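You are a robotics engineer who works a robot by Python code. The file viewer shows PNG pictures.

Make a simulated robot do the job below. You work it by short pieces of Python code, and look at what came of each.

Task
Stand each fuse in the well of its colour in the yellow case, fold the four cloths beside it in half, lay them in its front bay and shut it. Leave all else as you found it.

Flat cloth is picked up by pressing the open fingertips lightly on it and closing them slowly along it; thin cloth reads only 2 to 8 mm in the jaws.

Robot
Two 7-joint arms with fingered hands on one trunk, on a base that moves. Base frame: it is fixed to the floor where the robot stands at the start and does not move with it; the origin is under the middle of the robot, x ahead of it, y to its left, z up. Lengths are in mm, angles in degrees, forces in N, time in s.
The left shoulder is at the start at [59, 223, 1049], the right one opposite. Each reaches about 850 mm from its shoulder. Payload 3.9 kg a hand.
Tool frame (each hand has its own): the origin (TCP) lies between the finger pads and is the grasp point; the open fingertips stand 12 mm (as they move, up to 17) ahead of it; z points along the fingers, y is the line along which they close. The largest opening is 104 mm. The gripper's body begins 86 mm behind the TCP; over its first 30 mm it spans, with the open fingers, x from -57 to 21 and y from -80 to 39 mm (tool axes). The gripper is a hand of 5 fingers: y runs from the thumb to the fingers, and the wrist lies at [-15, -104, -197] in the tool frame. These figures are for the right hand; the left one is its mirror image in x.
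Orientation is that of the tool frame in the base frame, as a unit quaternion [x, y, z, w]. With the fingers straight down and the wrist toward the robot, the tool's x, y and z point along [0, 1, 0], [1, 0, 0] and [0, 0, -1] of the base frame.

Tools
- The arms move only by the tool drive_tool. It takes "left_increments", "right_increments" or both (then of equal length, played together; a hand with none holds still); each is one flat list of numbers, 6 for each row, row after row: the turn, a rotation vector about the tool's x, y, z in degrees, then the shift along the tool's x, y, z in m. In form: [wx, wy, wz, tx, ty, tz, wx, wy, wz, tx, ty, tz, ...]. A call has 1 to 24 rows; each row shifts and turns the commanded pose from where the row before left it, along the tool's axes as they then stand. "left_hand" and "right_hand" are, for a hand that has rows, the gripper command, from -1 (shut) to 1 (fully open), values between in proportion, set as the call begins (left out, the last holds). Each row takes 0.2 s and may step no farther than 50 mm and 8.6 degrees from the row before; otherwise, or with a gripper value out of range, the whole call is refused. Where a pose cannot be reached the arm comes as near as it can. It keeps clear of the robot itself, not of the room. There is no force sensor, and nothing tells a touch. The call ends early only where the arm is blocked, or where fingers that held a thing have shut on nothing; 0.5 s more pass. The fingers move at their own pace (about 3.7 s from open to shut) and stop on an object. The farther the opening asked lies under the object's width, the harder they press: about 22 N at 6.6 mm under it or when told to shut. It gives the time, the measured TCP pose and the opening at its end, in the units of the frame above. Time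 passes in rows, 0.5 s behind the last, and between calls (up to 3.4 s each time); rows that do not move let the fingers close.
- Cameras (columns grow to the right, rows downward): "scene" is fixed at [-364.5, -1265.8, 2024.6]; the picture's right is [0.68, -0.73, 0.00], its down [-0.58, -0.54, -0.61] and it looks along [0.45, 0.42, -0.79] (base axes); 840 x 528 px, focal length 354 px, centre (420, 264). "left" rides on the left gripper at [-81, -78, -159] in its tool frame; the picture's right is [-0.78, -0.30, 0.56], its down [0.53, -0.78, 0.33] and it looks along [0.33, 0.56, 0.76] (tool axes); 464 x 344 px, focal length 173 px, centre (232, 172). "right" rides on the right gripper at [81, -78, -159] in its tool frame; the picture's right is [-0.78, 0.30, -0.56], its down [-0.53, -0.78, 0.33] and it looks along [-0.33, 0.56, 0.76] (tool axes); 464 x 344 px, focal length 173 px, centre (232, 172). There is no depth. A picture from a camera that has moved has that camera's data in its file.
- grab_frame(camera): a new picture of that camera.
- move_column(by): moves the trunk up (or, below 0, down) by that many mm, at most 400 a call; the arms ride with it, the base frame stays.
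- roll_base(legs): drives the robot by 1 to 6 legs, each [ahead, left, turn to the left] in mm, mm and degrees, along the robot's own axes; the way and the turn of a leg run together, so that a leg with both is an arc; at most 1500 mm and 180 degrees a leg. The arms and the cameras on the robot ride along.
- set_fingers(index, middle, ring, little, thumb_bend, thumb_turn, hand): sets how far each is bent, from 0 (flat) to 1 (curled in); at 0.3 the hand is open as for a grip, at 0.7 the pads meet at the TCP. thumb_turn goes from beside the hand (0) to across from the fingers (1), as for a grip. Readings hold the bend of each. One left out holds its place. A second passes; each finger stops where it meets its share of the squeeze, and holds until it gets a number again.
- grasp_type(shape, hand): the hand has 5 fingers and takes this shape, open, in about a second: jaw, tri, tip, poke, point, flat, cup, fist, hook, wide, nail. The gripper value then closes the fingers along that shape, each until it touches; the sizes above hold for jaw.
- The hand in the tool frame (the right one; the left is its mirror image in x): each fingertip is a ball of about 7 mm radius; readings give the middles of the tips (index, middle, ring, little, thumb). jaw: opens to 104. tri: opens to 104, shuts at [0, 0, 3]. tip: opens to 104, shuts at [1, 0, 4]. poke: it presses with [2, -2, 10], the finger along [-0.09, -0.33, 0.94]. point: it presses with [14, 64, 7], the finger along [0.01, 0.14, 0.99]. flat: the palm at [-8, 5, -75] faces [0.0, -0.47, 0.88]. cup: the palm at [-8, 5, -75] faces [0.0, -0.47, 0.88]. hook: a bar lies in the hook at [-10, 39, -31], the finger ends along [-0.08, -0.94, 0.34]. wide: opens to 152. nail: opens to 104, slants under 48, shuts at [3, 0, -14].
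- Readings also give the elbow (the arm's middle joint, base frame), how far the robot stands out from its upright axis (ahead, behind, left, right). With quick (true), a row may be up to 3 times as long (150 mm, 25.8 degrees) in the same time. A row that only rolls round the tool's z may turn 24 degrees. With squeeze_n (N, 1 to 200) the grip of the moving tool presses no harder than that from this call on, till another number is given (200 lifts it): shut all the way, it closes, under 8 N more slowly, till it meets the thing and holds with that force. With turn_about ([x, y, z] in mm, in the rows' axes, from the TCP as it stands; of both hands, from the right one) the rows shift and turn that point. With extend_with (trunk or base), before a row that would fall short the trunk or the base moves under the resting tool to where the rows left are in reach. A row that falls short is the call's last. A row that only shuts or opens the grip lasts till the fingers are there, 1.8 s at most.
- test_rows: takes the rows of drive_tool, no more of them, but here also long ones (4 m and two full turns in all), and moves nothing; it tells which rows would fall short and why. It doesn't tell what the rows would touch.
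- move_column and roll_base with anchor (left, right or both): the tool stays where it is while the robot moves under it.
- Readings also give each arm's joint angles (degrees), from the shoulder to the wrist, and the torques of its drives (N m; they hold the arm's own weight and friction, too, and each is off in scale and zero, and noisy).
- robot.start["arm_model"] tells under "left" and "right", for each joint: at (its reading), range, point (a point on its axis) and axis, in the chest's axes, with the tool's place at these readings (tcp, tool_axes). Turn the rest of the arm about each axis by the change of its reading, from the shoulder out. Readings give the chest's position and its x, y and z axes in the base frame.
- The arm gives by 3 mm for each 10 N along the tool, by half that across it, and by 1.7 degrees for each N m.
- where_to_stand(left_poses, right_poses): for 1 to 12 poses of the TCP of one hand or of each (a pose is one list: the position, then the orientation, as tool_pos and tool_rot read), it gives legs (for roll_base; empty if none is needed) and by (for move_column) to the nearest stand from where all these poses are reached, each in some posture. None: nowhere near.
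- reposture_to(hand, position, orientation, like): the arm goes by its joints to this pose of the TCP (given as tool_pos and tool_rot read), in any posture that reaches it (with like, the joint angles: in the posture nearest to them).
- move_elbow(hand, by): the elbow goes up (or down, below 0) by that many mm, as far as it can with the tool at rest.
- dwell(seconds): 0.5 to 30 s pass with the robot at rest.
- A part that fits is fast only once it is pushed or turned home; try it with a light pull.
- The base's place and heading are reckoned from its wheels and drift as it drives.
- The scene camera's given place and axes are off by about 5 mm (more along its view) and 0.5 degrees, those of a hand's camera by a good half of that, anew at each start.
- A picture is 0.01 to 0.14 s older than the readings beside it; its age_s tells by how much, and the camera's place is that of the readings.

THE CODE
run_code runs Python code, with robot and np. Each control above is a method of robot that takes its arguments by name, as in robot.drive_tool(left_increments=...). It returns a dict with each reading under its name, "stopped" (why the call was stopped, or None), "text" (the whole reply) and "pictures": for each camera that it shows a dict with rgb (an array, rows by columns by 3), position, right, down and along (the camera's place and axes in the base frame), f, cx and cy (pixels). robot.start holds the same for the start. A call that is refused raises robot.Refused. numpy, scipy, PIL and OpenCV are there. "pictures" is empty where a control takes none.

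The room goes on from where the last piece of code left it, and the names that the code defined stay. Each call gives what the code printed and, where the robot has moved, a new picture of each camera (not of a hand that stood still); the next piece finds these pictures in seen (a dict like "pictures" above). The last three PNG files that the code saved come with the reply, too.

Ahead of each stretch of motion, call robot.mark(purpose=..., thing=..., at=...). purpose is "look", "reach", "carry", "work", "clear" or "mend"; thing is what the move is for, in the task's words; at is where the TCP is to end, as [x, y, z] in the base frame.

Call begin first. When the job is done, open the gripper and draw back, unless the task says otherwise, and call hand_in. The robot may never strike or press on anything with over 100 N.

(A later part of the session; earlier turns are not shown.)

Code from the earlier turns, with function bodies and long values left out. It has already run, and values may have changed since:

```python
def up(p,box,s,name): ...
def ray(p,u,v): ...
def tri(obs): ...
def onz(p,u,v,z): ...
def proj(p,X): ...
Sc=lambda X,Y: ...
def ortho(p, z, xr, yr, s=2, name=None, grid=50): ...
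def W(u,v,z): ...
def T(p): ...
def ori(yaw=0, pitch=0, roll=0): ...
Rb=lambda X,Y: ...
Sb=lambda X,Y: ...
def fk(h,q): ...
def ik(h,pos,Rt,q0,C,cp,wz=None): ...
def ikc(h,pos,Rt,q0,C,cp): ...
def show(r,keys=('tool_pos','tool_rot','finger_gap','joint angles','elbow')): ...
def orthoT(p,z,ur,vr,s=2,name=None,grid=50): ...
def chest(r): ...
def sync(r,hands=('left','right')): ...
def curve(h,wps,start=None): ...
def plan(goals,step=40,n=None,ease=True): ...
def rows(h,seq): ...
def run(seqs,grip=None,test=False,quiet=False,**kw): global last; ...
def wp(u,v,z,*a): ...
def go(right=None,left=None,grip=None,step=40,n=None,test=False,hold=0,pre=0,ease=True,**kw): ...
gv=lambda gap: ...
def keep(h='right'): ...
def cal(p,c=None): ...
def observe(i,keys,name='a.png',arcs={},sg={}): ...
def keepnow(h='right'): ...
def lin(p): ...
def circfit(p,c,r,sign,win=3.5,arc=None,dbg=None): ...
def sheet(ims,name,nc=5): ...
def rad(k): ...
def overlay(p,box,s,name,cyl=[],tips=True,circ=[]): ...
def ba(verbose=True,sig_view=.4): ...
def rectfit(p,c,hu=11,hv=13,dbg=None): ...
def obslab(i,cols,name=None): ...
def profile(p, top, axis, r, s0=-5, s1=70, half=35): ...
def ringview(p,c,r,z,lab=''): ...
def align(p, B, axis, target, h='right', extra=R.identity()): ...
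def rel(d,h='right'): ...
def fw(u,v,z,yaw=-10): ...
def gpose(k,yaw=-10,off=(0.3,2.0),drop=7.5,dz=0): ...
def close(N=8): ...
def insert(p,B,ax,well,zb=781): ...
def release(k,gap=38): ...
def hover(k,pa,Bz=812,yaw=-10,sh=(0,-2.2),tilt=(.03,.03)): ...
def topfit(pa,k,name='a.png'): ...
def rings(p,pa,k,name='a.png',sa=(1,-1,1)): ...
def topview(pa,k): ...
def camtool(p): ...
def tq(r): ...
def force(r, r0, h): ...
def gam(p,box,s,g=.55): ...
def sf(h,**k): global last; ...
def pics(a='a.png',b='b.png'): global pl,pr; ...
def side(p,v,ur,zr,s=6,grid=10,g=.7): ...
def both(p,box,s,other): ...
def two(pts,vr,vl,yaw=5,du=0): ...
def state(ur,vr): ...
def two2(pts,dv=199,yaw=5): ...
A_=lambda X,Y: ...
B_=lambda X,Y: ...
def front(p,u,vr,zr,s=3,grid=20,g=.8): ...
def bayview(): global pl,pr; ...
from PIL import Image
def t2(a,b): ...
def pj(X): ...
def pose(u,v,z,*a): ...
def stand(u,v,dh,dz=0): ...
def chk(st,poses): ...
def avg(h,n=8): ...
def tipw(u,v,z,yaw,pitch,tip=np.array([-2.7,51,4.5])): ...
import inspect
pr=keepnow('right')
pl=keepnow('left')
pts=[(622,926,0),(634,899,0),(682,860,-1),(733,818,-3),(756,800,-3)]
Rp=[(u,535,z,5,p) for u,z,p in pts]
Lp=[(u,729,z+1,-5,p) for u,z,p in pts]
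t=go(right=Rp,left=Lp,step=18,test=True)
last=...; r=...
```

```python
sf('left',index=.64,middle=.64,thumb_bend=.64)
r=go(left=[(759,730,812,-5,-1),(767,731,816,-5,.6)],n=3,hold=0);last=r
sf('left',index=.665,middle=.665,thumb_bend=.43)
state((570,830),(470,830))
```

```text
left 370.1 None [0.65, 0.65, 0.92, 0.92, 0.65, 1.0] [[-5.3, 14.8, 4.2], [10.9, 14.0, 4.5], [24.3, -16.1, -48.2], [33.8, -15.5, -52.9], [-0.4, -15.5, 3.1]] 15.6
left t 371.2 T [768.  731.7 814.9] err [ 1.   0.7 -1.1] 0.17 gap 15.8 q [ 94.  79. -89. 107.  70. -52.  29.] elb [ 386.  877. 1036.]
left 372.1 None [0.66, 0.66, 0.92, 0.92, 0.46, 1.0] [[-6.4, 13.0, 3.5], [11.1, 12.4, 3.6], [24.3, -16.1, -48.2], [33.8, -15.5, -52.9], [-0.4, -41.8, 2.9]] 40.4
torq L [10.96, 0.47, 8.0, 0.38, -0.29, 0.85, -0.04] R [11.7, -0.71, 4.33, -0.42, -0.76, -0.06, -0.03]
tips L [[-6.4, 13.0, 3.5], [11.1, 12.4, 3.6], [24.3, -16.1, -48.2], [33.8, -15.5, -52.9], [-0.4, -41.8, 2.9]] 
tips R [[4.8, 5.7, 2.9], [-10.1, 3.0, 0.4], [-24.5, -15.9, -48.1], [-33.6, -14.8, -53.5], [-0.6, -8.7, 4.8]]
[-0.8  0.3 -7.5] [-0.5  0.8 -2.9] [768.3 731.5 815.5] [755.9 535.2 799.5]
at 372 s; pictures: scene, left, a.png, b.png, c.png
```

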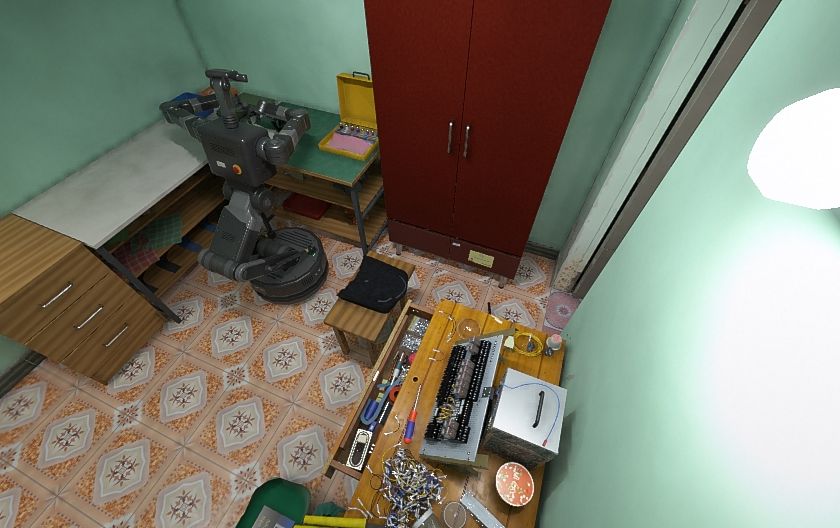

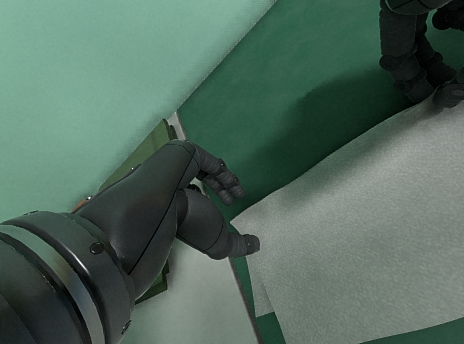

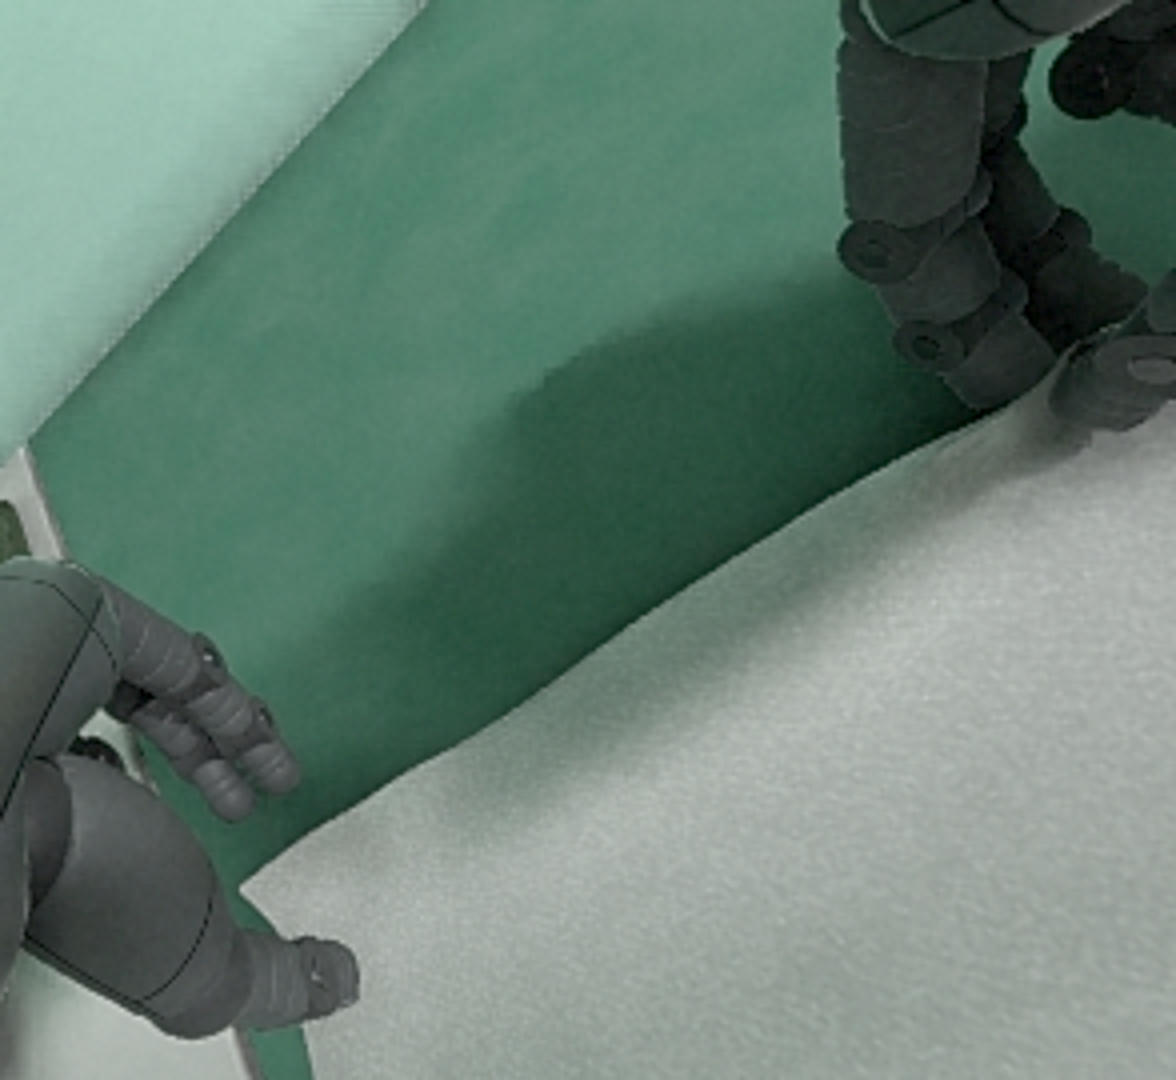

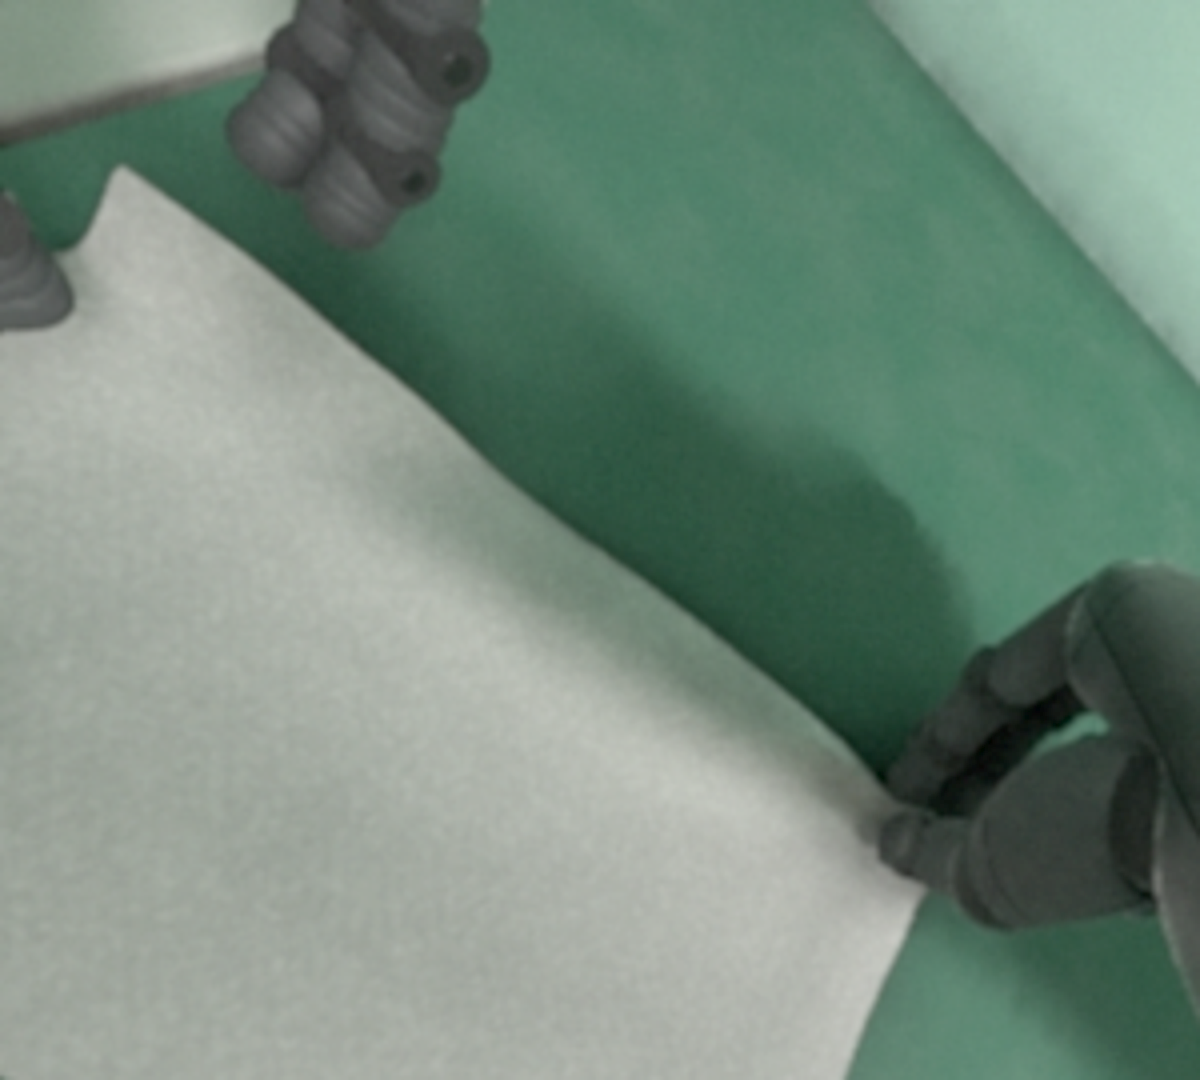

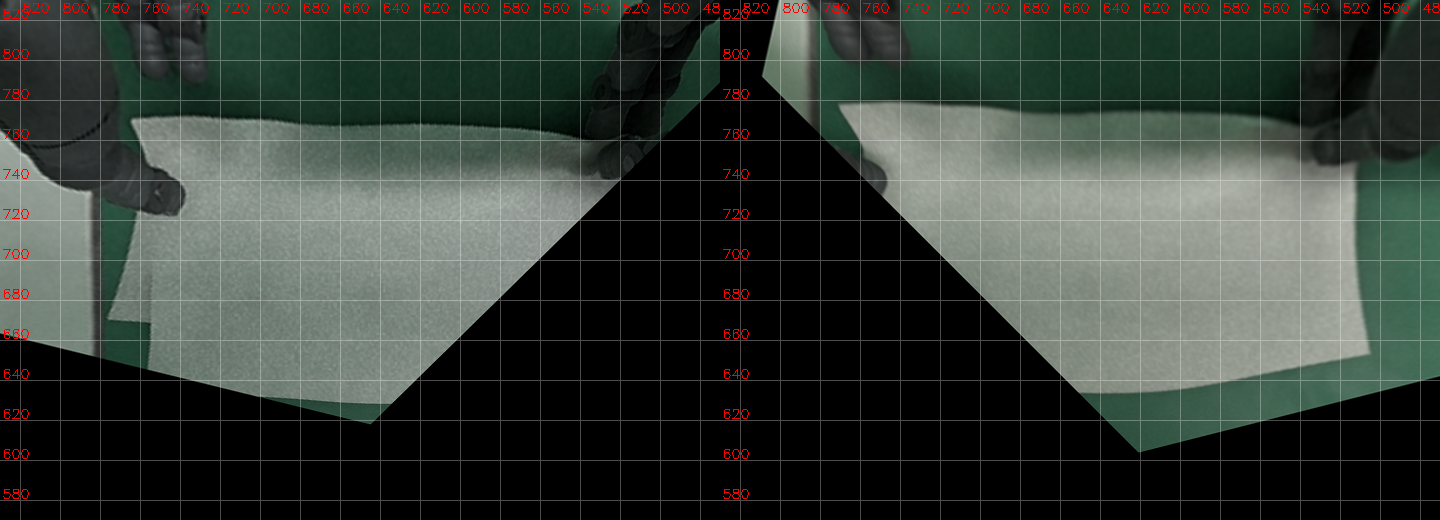

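```python
r0=go(left=[(769,731,802,-5,.6)],n=2,hold=0)
r=go(left=[(769,731,793.5,-5,.6)],n=2,hold=0);last=r
print(force(r,r0,'left'))
sf('left',thumb_bend=.56)
state((570,830),(470,830))
```

```text
left t 372.9 T [769.8 731.8 801.6] err [ 0.8  0.8 -0.4] 0.23 gap 40.5 q [ 93.  79. -89. 106.  69. -50.  30.] elb [ 388.  876. 1034.]
left t 373.6 T [770.1 731.4 793.6] err [1.1 0.4 0.1] 0.28 gap 40.5 q [ 92.  79. -90. 106.  68. -49.  30.] elb [ 389.  876. 1032.]
[-0.  -0.3 -0.2]
left 374.5 None [0.66, 0.66, 0.92, 0.92, 0.55, 1.0] [[-6.4, 13.0, 3.5], [11.1, 12.4, 3.6], [24.3, -16.1, -48.2], [33.8, -15.5, -52.9], [0.1, -27.7, 3.0]] 25.9
torq L [10.71, 0.44, 7.36, 0.16, -0.28, 0.83, -0.07] R [11.6, -1.2, 4.0, -0.63, -0.76, -0.09, -0.05]
tips L [[-6.4, 13.0, 3.5], [11.1, 12.4, 3.6], [24.3, -16.1, -48.2], [33.8, -15.5, -52.9], [0.1, -27.7, 3.0]] 
tips R [[4.8, 5.7, 2.9], [-10.1, 3.0, 0.4], [-24.5, -15.9, -48.1], [-33.6, -14.8, -53.5], [-0.6, -8.7, 4.8]]
[-1.7  0.7  0.7] [-0.7 -1.3  0.7] [770.  731.2 793.7] [755.8 535.2 799.6]
at 375 s; pictures: scene, left, a.png, b.png, c.png
```

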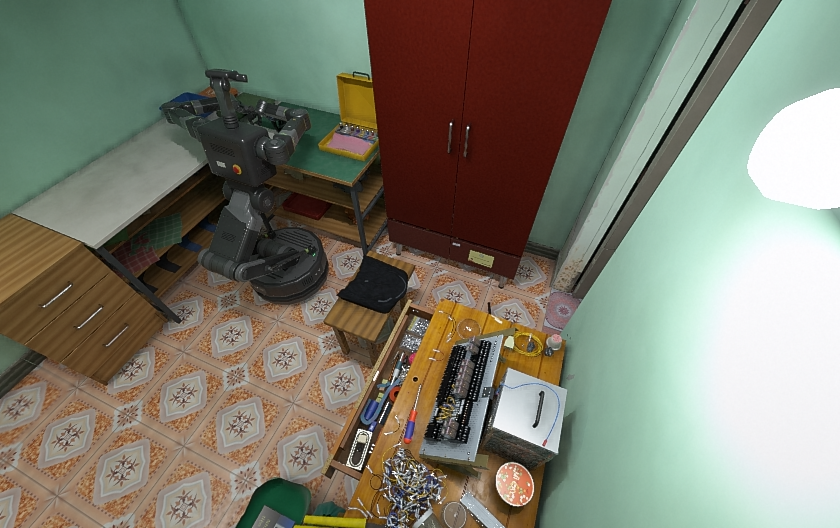

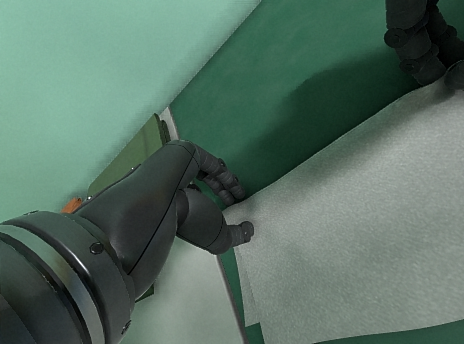

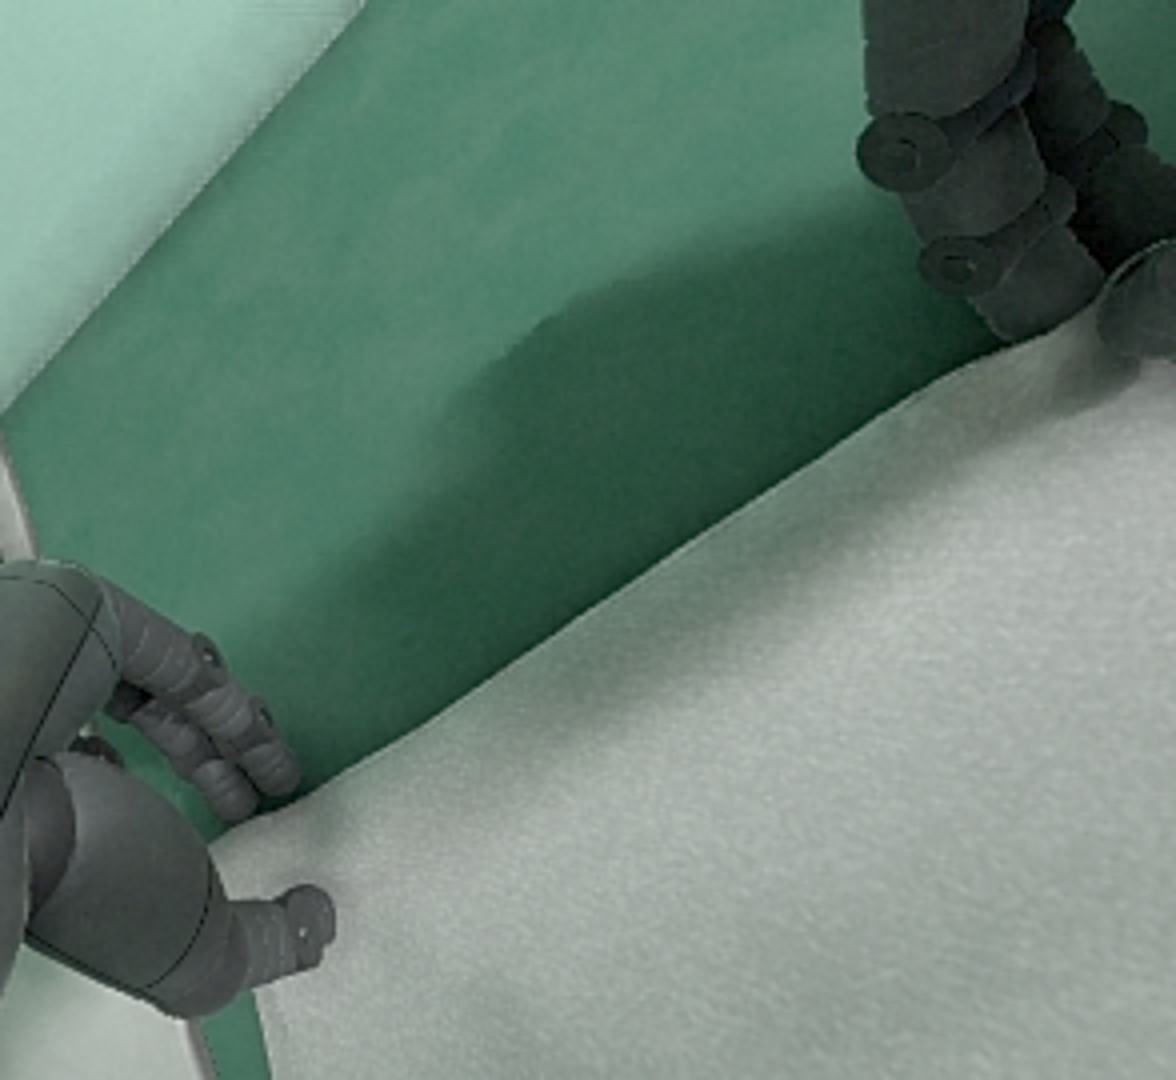

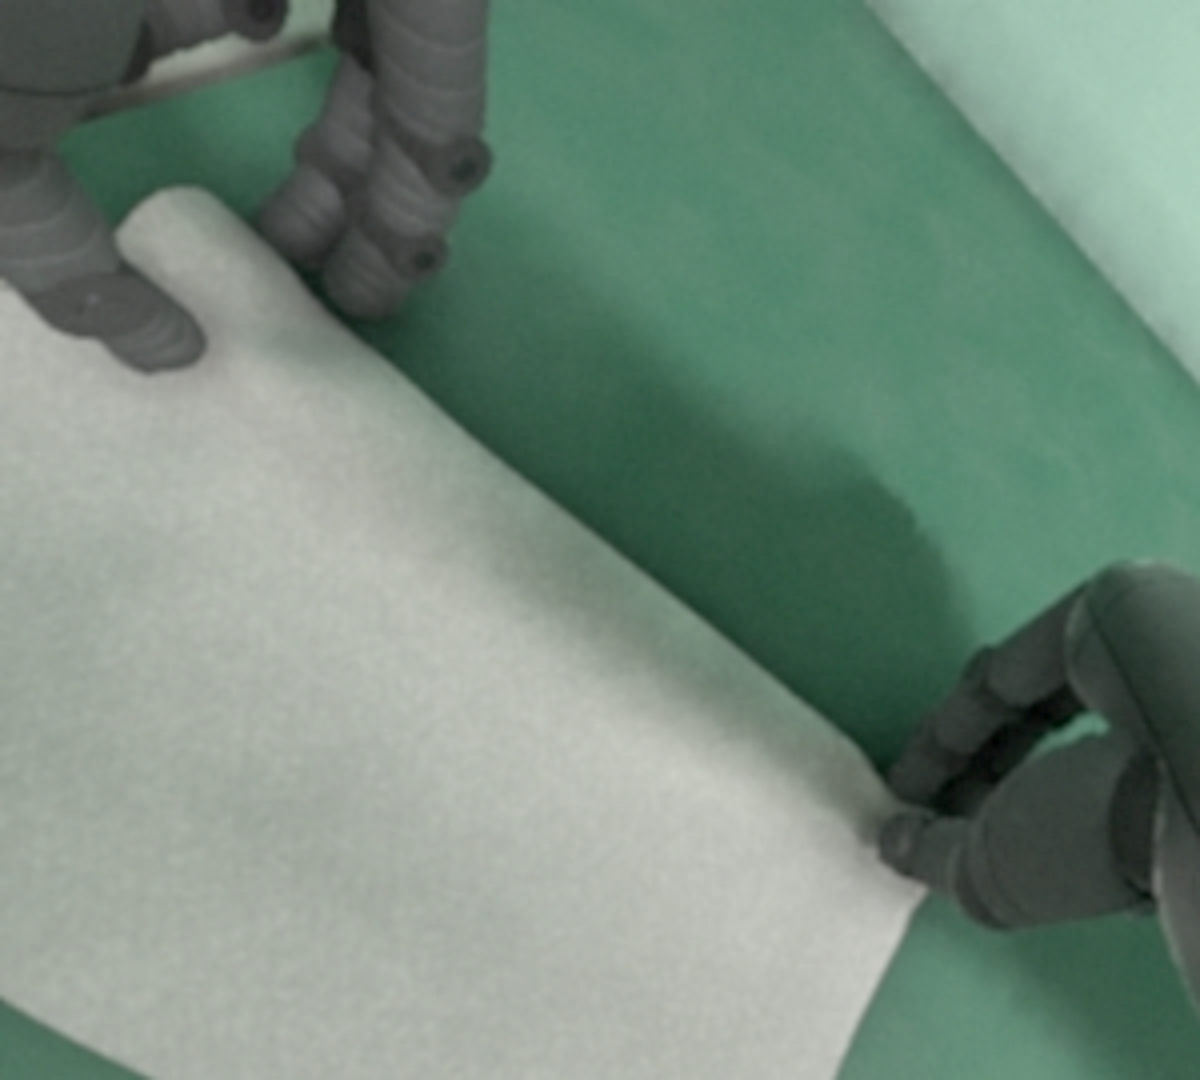

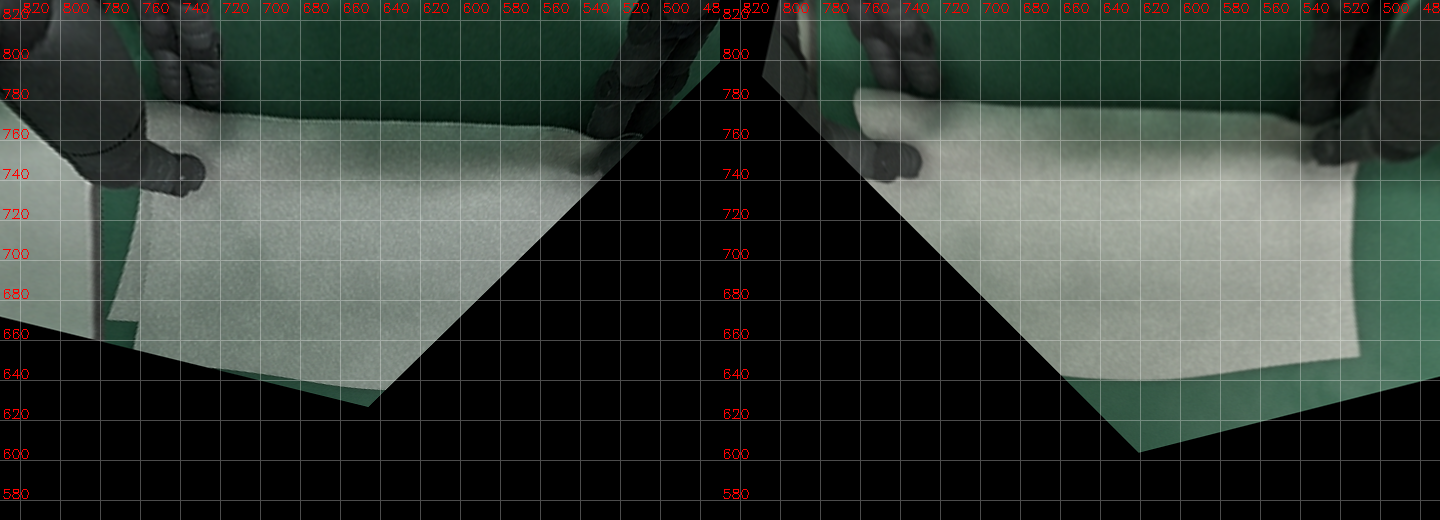

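```python
sf('left',thumb_bend=.70)
state((570,830),(470,830))
```

```text
left 375.4 None [0.66, 0.66, 0.92, 0.92, 0.69, 1.0] [[-6.4, 13.0, 3.5], [11.1, 12.4, 3.6], [24.3, -16.1, -48.2], [33.8, -15.5, -52.9], [0.0, -10.2, 2.7]] 8.4
torq L [9.85, 1.27, 7.1, 0.66, -0.38, 0.96, 0.02] R [11.77, -0.72, 4.05, -0.1, -0.74, -0.04, 0.02]
tips L [[-6.4, 13.0, 3.5], [11.1, 12.4, 3.6], [24.3, -16.1, -48.2], [33.8, -15.5, -52.9], [0.0, -10.2, 2.7]] 
tips R [[4.8, 5.7, 2.9], [-10.1, 3.0, 0.4], [-24.5, -15.9, -48.1], [-33.6, -14.8, -53.5], [-0.6, -8.7, 4.8]]
[1.  0.4 0.4] [ 0.5  0.4 -0.4] [770.2 731.3 793.8] [755.8 535.3 799.4]
at 375 s; pictures: scene, left, a.png, b.png, c.png
```

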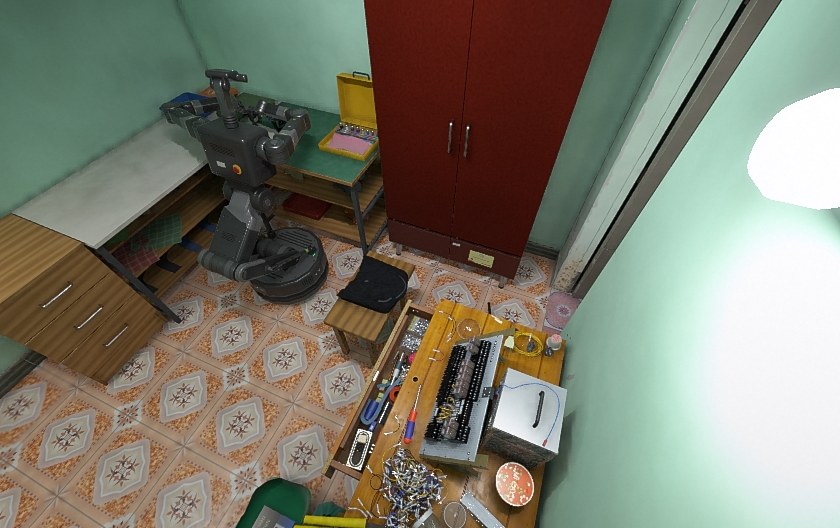

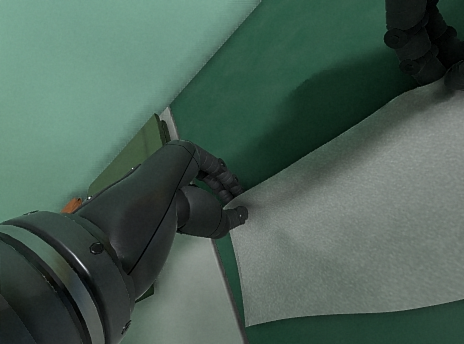

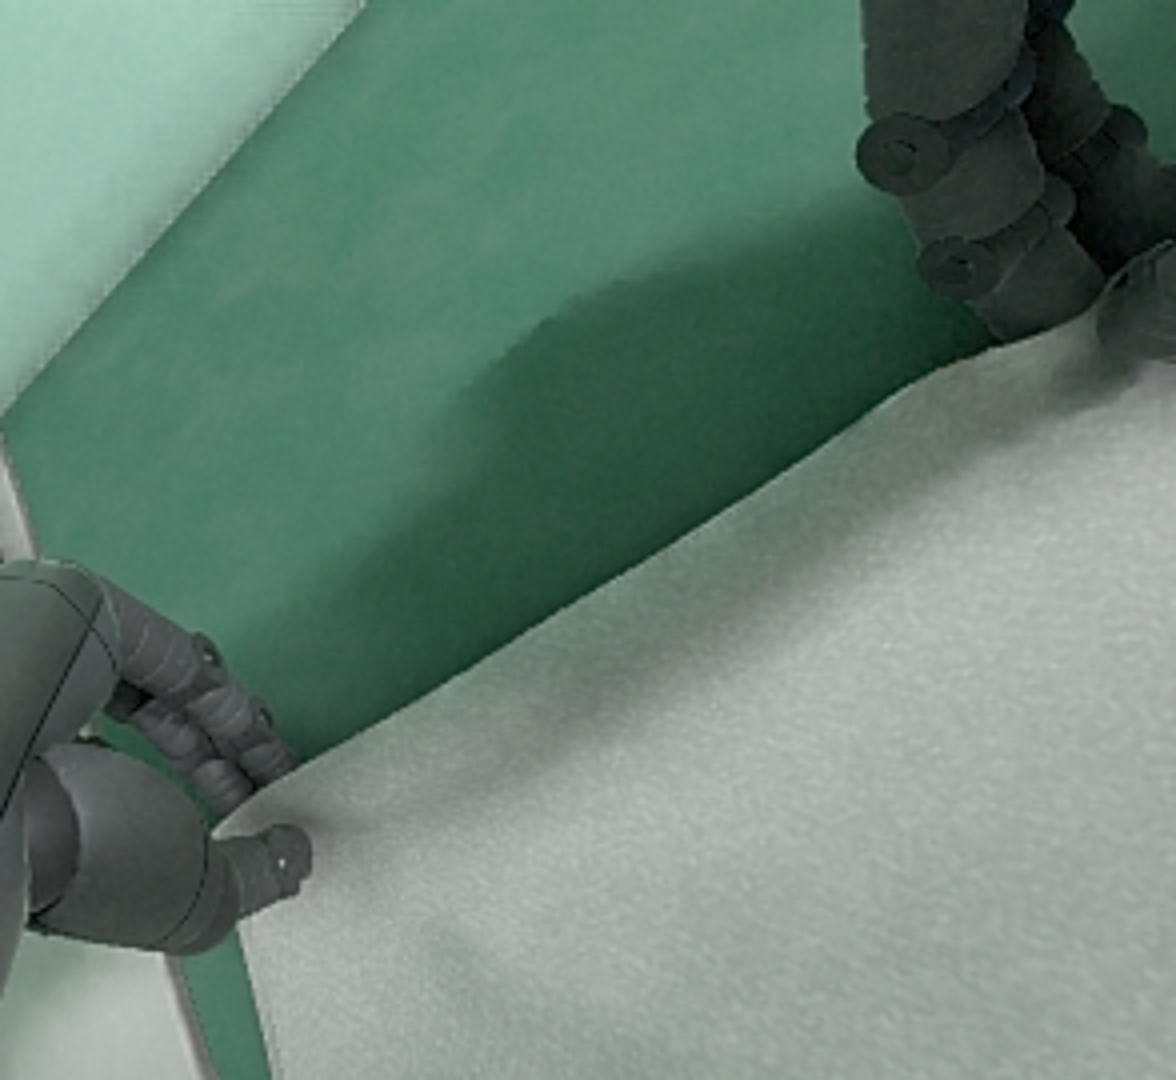

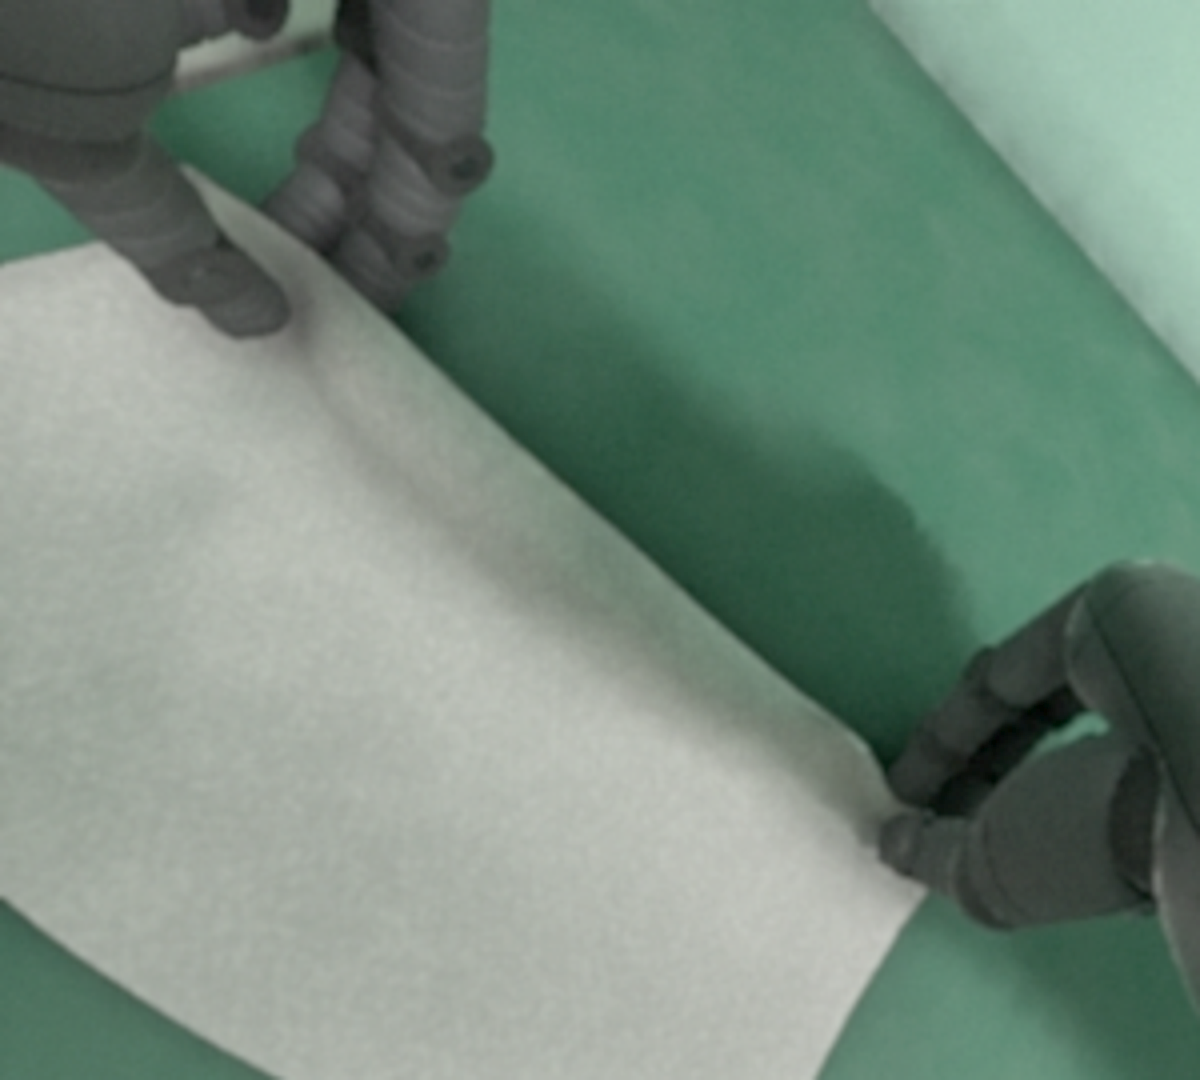

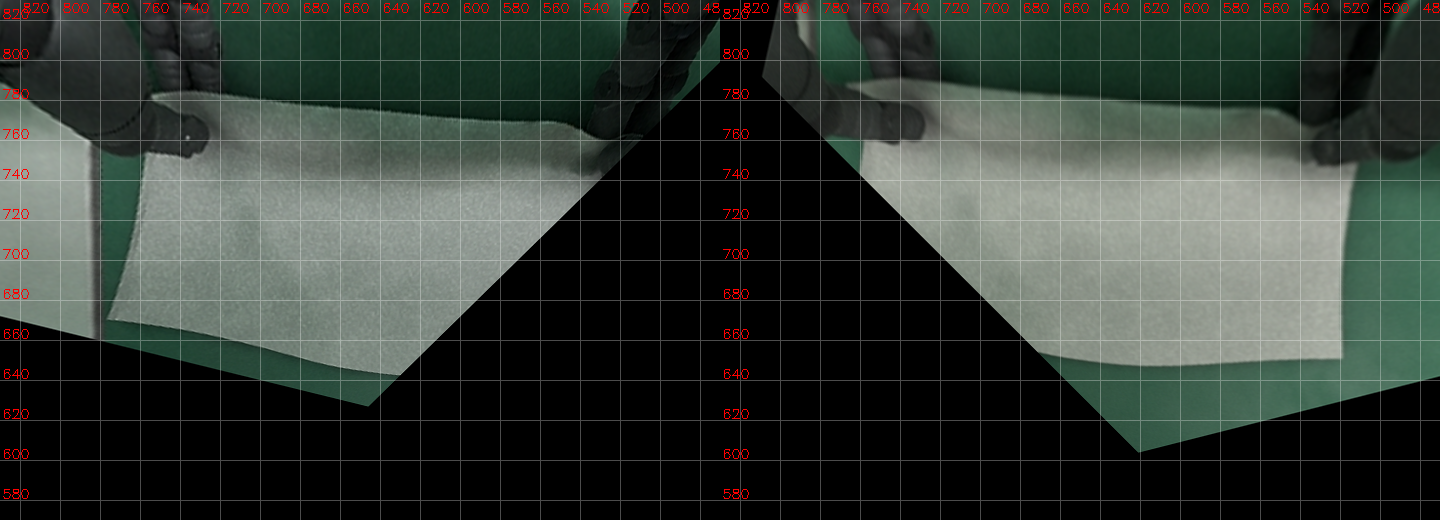

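```python
sf('left',index=.72,middle=.72,thumb_bend=.735)
state((570,830),(470,830))
Image.fromarray(gam(pr,(0,20,130,140),8,.6)).save('a.png');Image.fromarray(gam(pl,(190,160,310,270),9,.6)).save('b.png')
```

```text
left 376.3 None [0.7, 0.7, 0.92, 0.92, 0.7, 1.0] [[-6.5, 8.3, 3.7], [10.6, 6.7, 3.8], [24.3, -16.1, -48.2], [33.8, -15.5, -52.9], [0.7, -9.1, 3.1]] 1.9
torq L [9.91, 1.56, 6.62, 0.54, -0.15, 0.44, -0.06] R [11.65, -0.69, 3.75, -0.44, -0.75, -0.05, -0.05]
tips L [[-6.5, 8.3, 3.7], [10.6, 6.7, 3.8], [24.3, -16.1, -48.2], [33.8, -15.5, -52.9], [0.7, -9.1, 3.1]] 
tips R [[4.8, 5.7, 2.9], [-10.1, 3.0, 0.4], [-24.5, -15.9, -48.1], [-33.6, -14.8, -53.5], [-0.6, -8.7, 4.8]]
[ 2.2 -0.   0.2] [-0.3 -0.1  0.5] [770.8 731.  793.8] [756.  535.1 799.5]
at 376 s; pictures: scene, left, c.png, a.png, b.png
```

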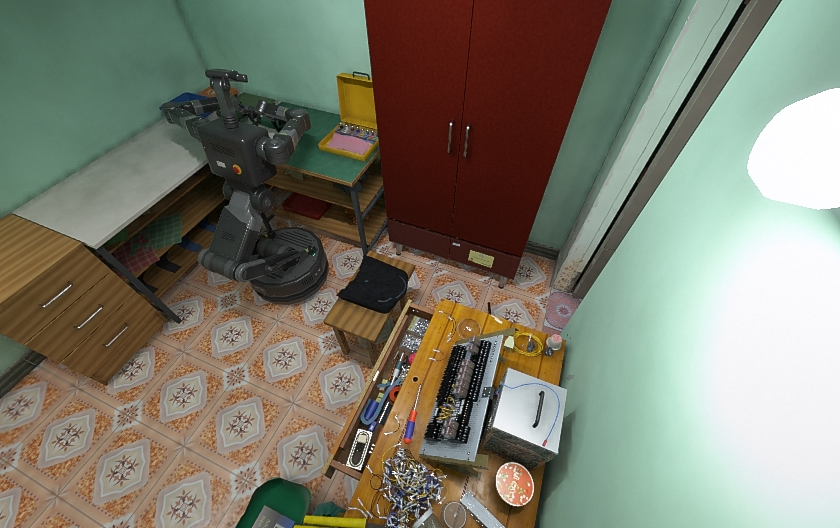

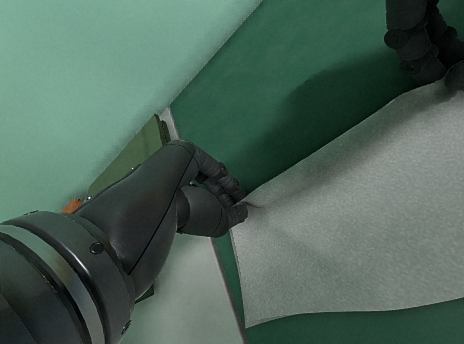

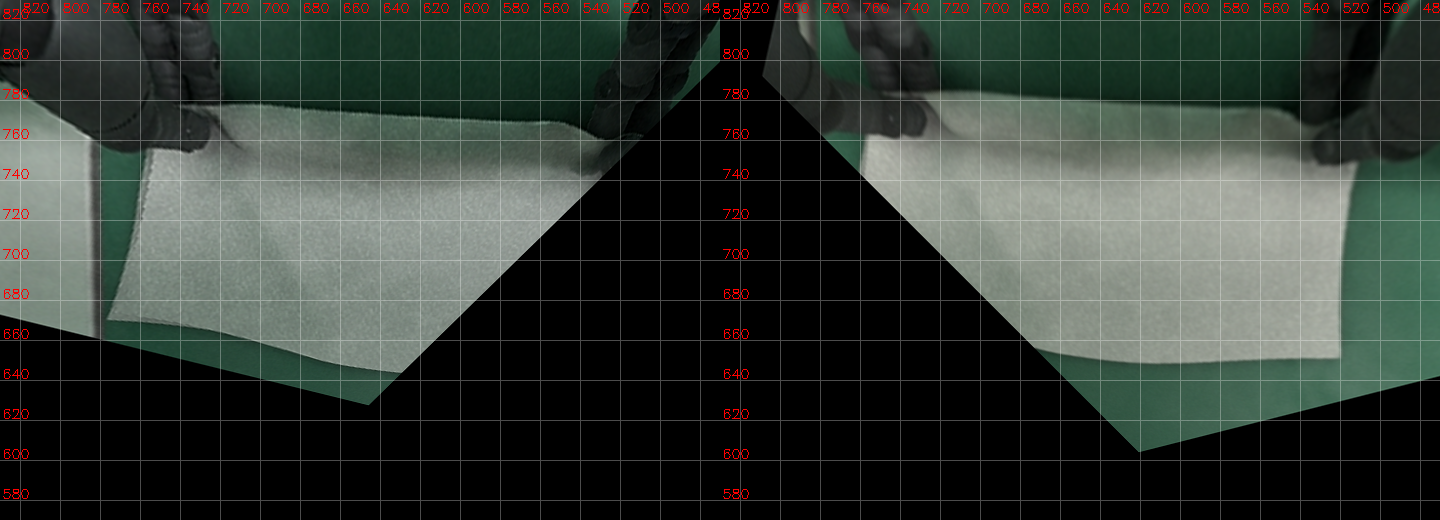

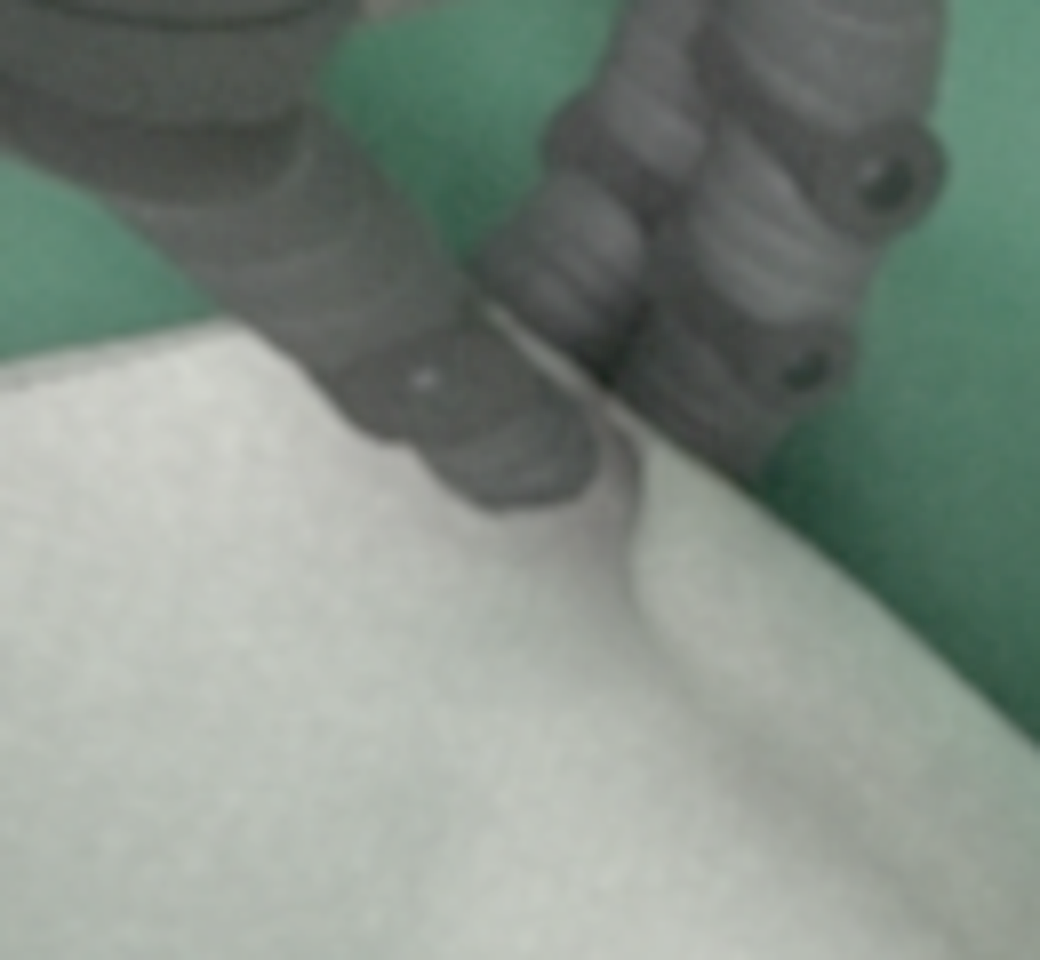

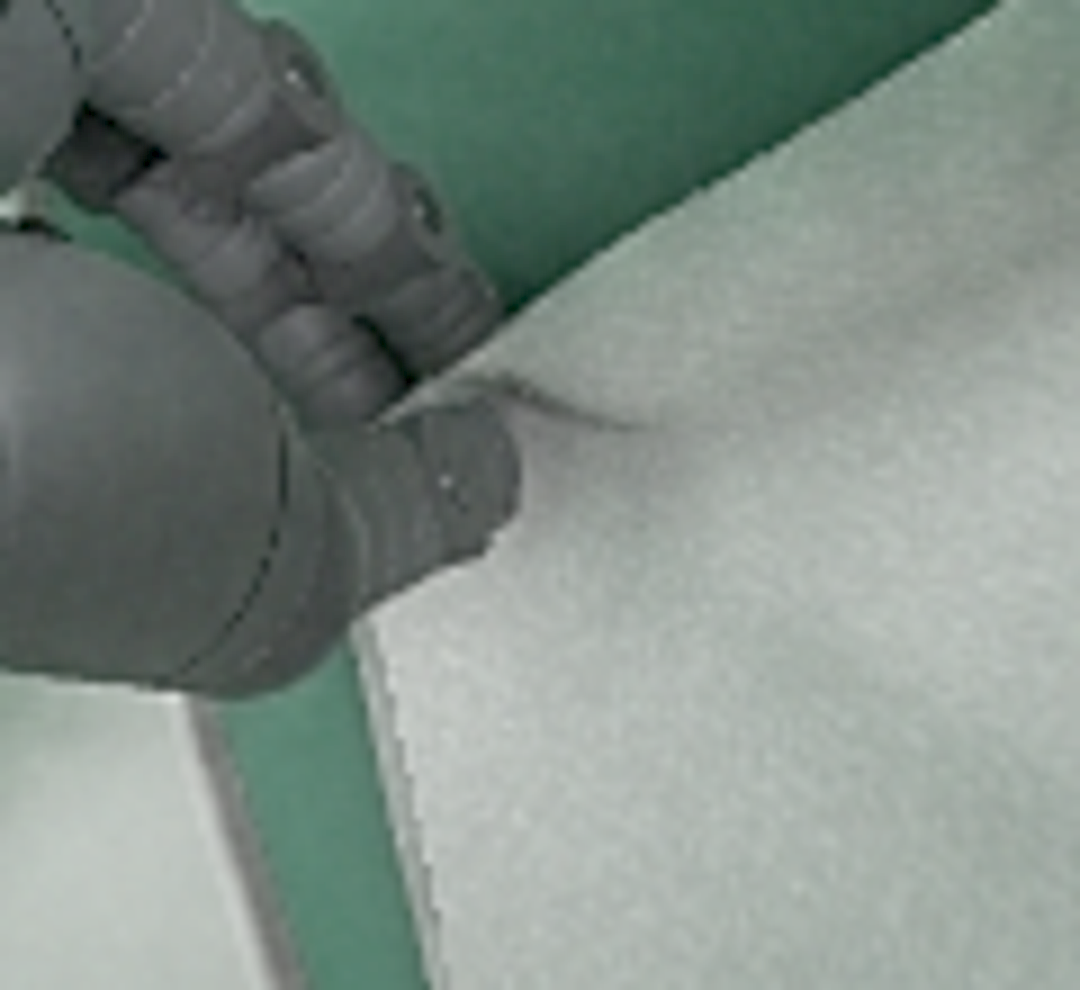

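```python
robot.mark(purpose='carry',thing='white cloth',at=list(W(690,500,935)))
Rp=[(752,535,825,5,-2),(722,528,885,5,-1),(690,500,935,5,0)];Lp=[(762,729,823,-5,0),(726,721,885,-5,0),(690,693,936,-5,0)]
t=go(right=Rp,left=Lp,step=20,test=True)
if 'every row is in reach' in t['text']:
    r=go(right=Rp,left=Lp,step=20,hold=0);last=r;tq(r)
    pr=keepnow('right');pl=keepnow('left')
    Image.fromarray(gam(pl,(170,0,464,344),3,.8)).save('a.png');Image.fromarray(gam(pr,(0,0,300,344),3,.8)).save('b.png')
    Rp=[(672,330,938,5,0),(662,100,932,5,0),(662,-33,925,5,0)];Lp=[(u,v+193,z+1,-5,p) for u,v,z,y,p in Rp]
    t=go(right=Rp,left=Lp,n=23,test=True)
```

```text
10 rows: every row is in reach
left fingertips at the last pose, as now bent (base frame): [[436.0, 877.0, 931.0], [431.0, 893.0, 932.0], [406.0, 900.0, 983.0], [404.0, 910.0, 988.0], [418.0, 878.0, 932.0]]
right fingertips at the last pose, as now bent (base frame): [[492.0, 704.0, 933.0], [496.0, 690.0, 935.0], [484.0, 669.0, 982.0], [489.0, 660.0, 987.0], [481.0, 694.0, 930.0]]
left t 378.7 T [691.  693.5 935.6] err [ 1.   0.5 -0.4] 0.03 gap 1.2 q [104.  86. -76. 123.  80. -74.  34.] elb [ 349.  885. 1052.]
right t 378.7 T [690.1 499.7 934.2] err [ 0.1 -0.3 -0.8] 0.16 gap 0.3 q [ 114.   -7.  -87.   92. -113.   93.  -87.] elb [ 616.  172. 1125.]
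torq L [8.87, -1.02, 7.16, -1.21, -0.32, 0.75, -0.07] R [10.85, 1.42, 4.52, -2.04, -0.75, 0.08, -0.02]
tips L [[-5.7, 7.1, 3.5], [10.9, 5.0, 1.9], [24.3, -16.1, -48.2], [33.8, -15.5, -52.9], [-0.8, -8.7, 2.4]] 
tips R [[4.8, 5.7, 2.9], [-10.1, 3.0, 0.4], [-24.5, -15.9, -48.1], [-33.6, -14.8, -53.5], [-0.6, -8.7, 4.8]]
23 rows: every row is in reach
left fingertips at the last pose, as now bent (base frame): [[583.0, 363.0, 922.0], [577.0, 379.0, 923.0], [553.0, 386.0, 973.0], [551.0, 396.0, 978.0], [566.0, 364.0, 922.0]]
right fingertips at the last pose, as now bent (base frame): [[639.0, 191.0, 922.0], [644.0, 177.0, 924.0], [632.0, 156.0, 972.0], [637.0, 147.0, 977.0], [629.0, 181.0, 920.0]]
at 380 s; pictures: scene, right, left, a.png, b.png
```

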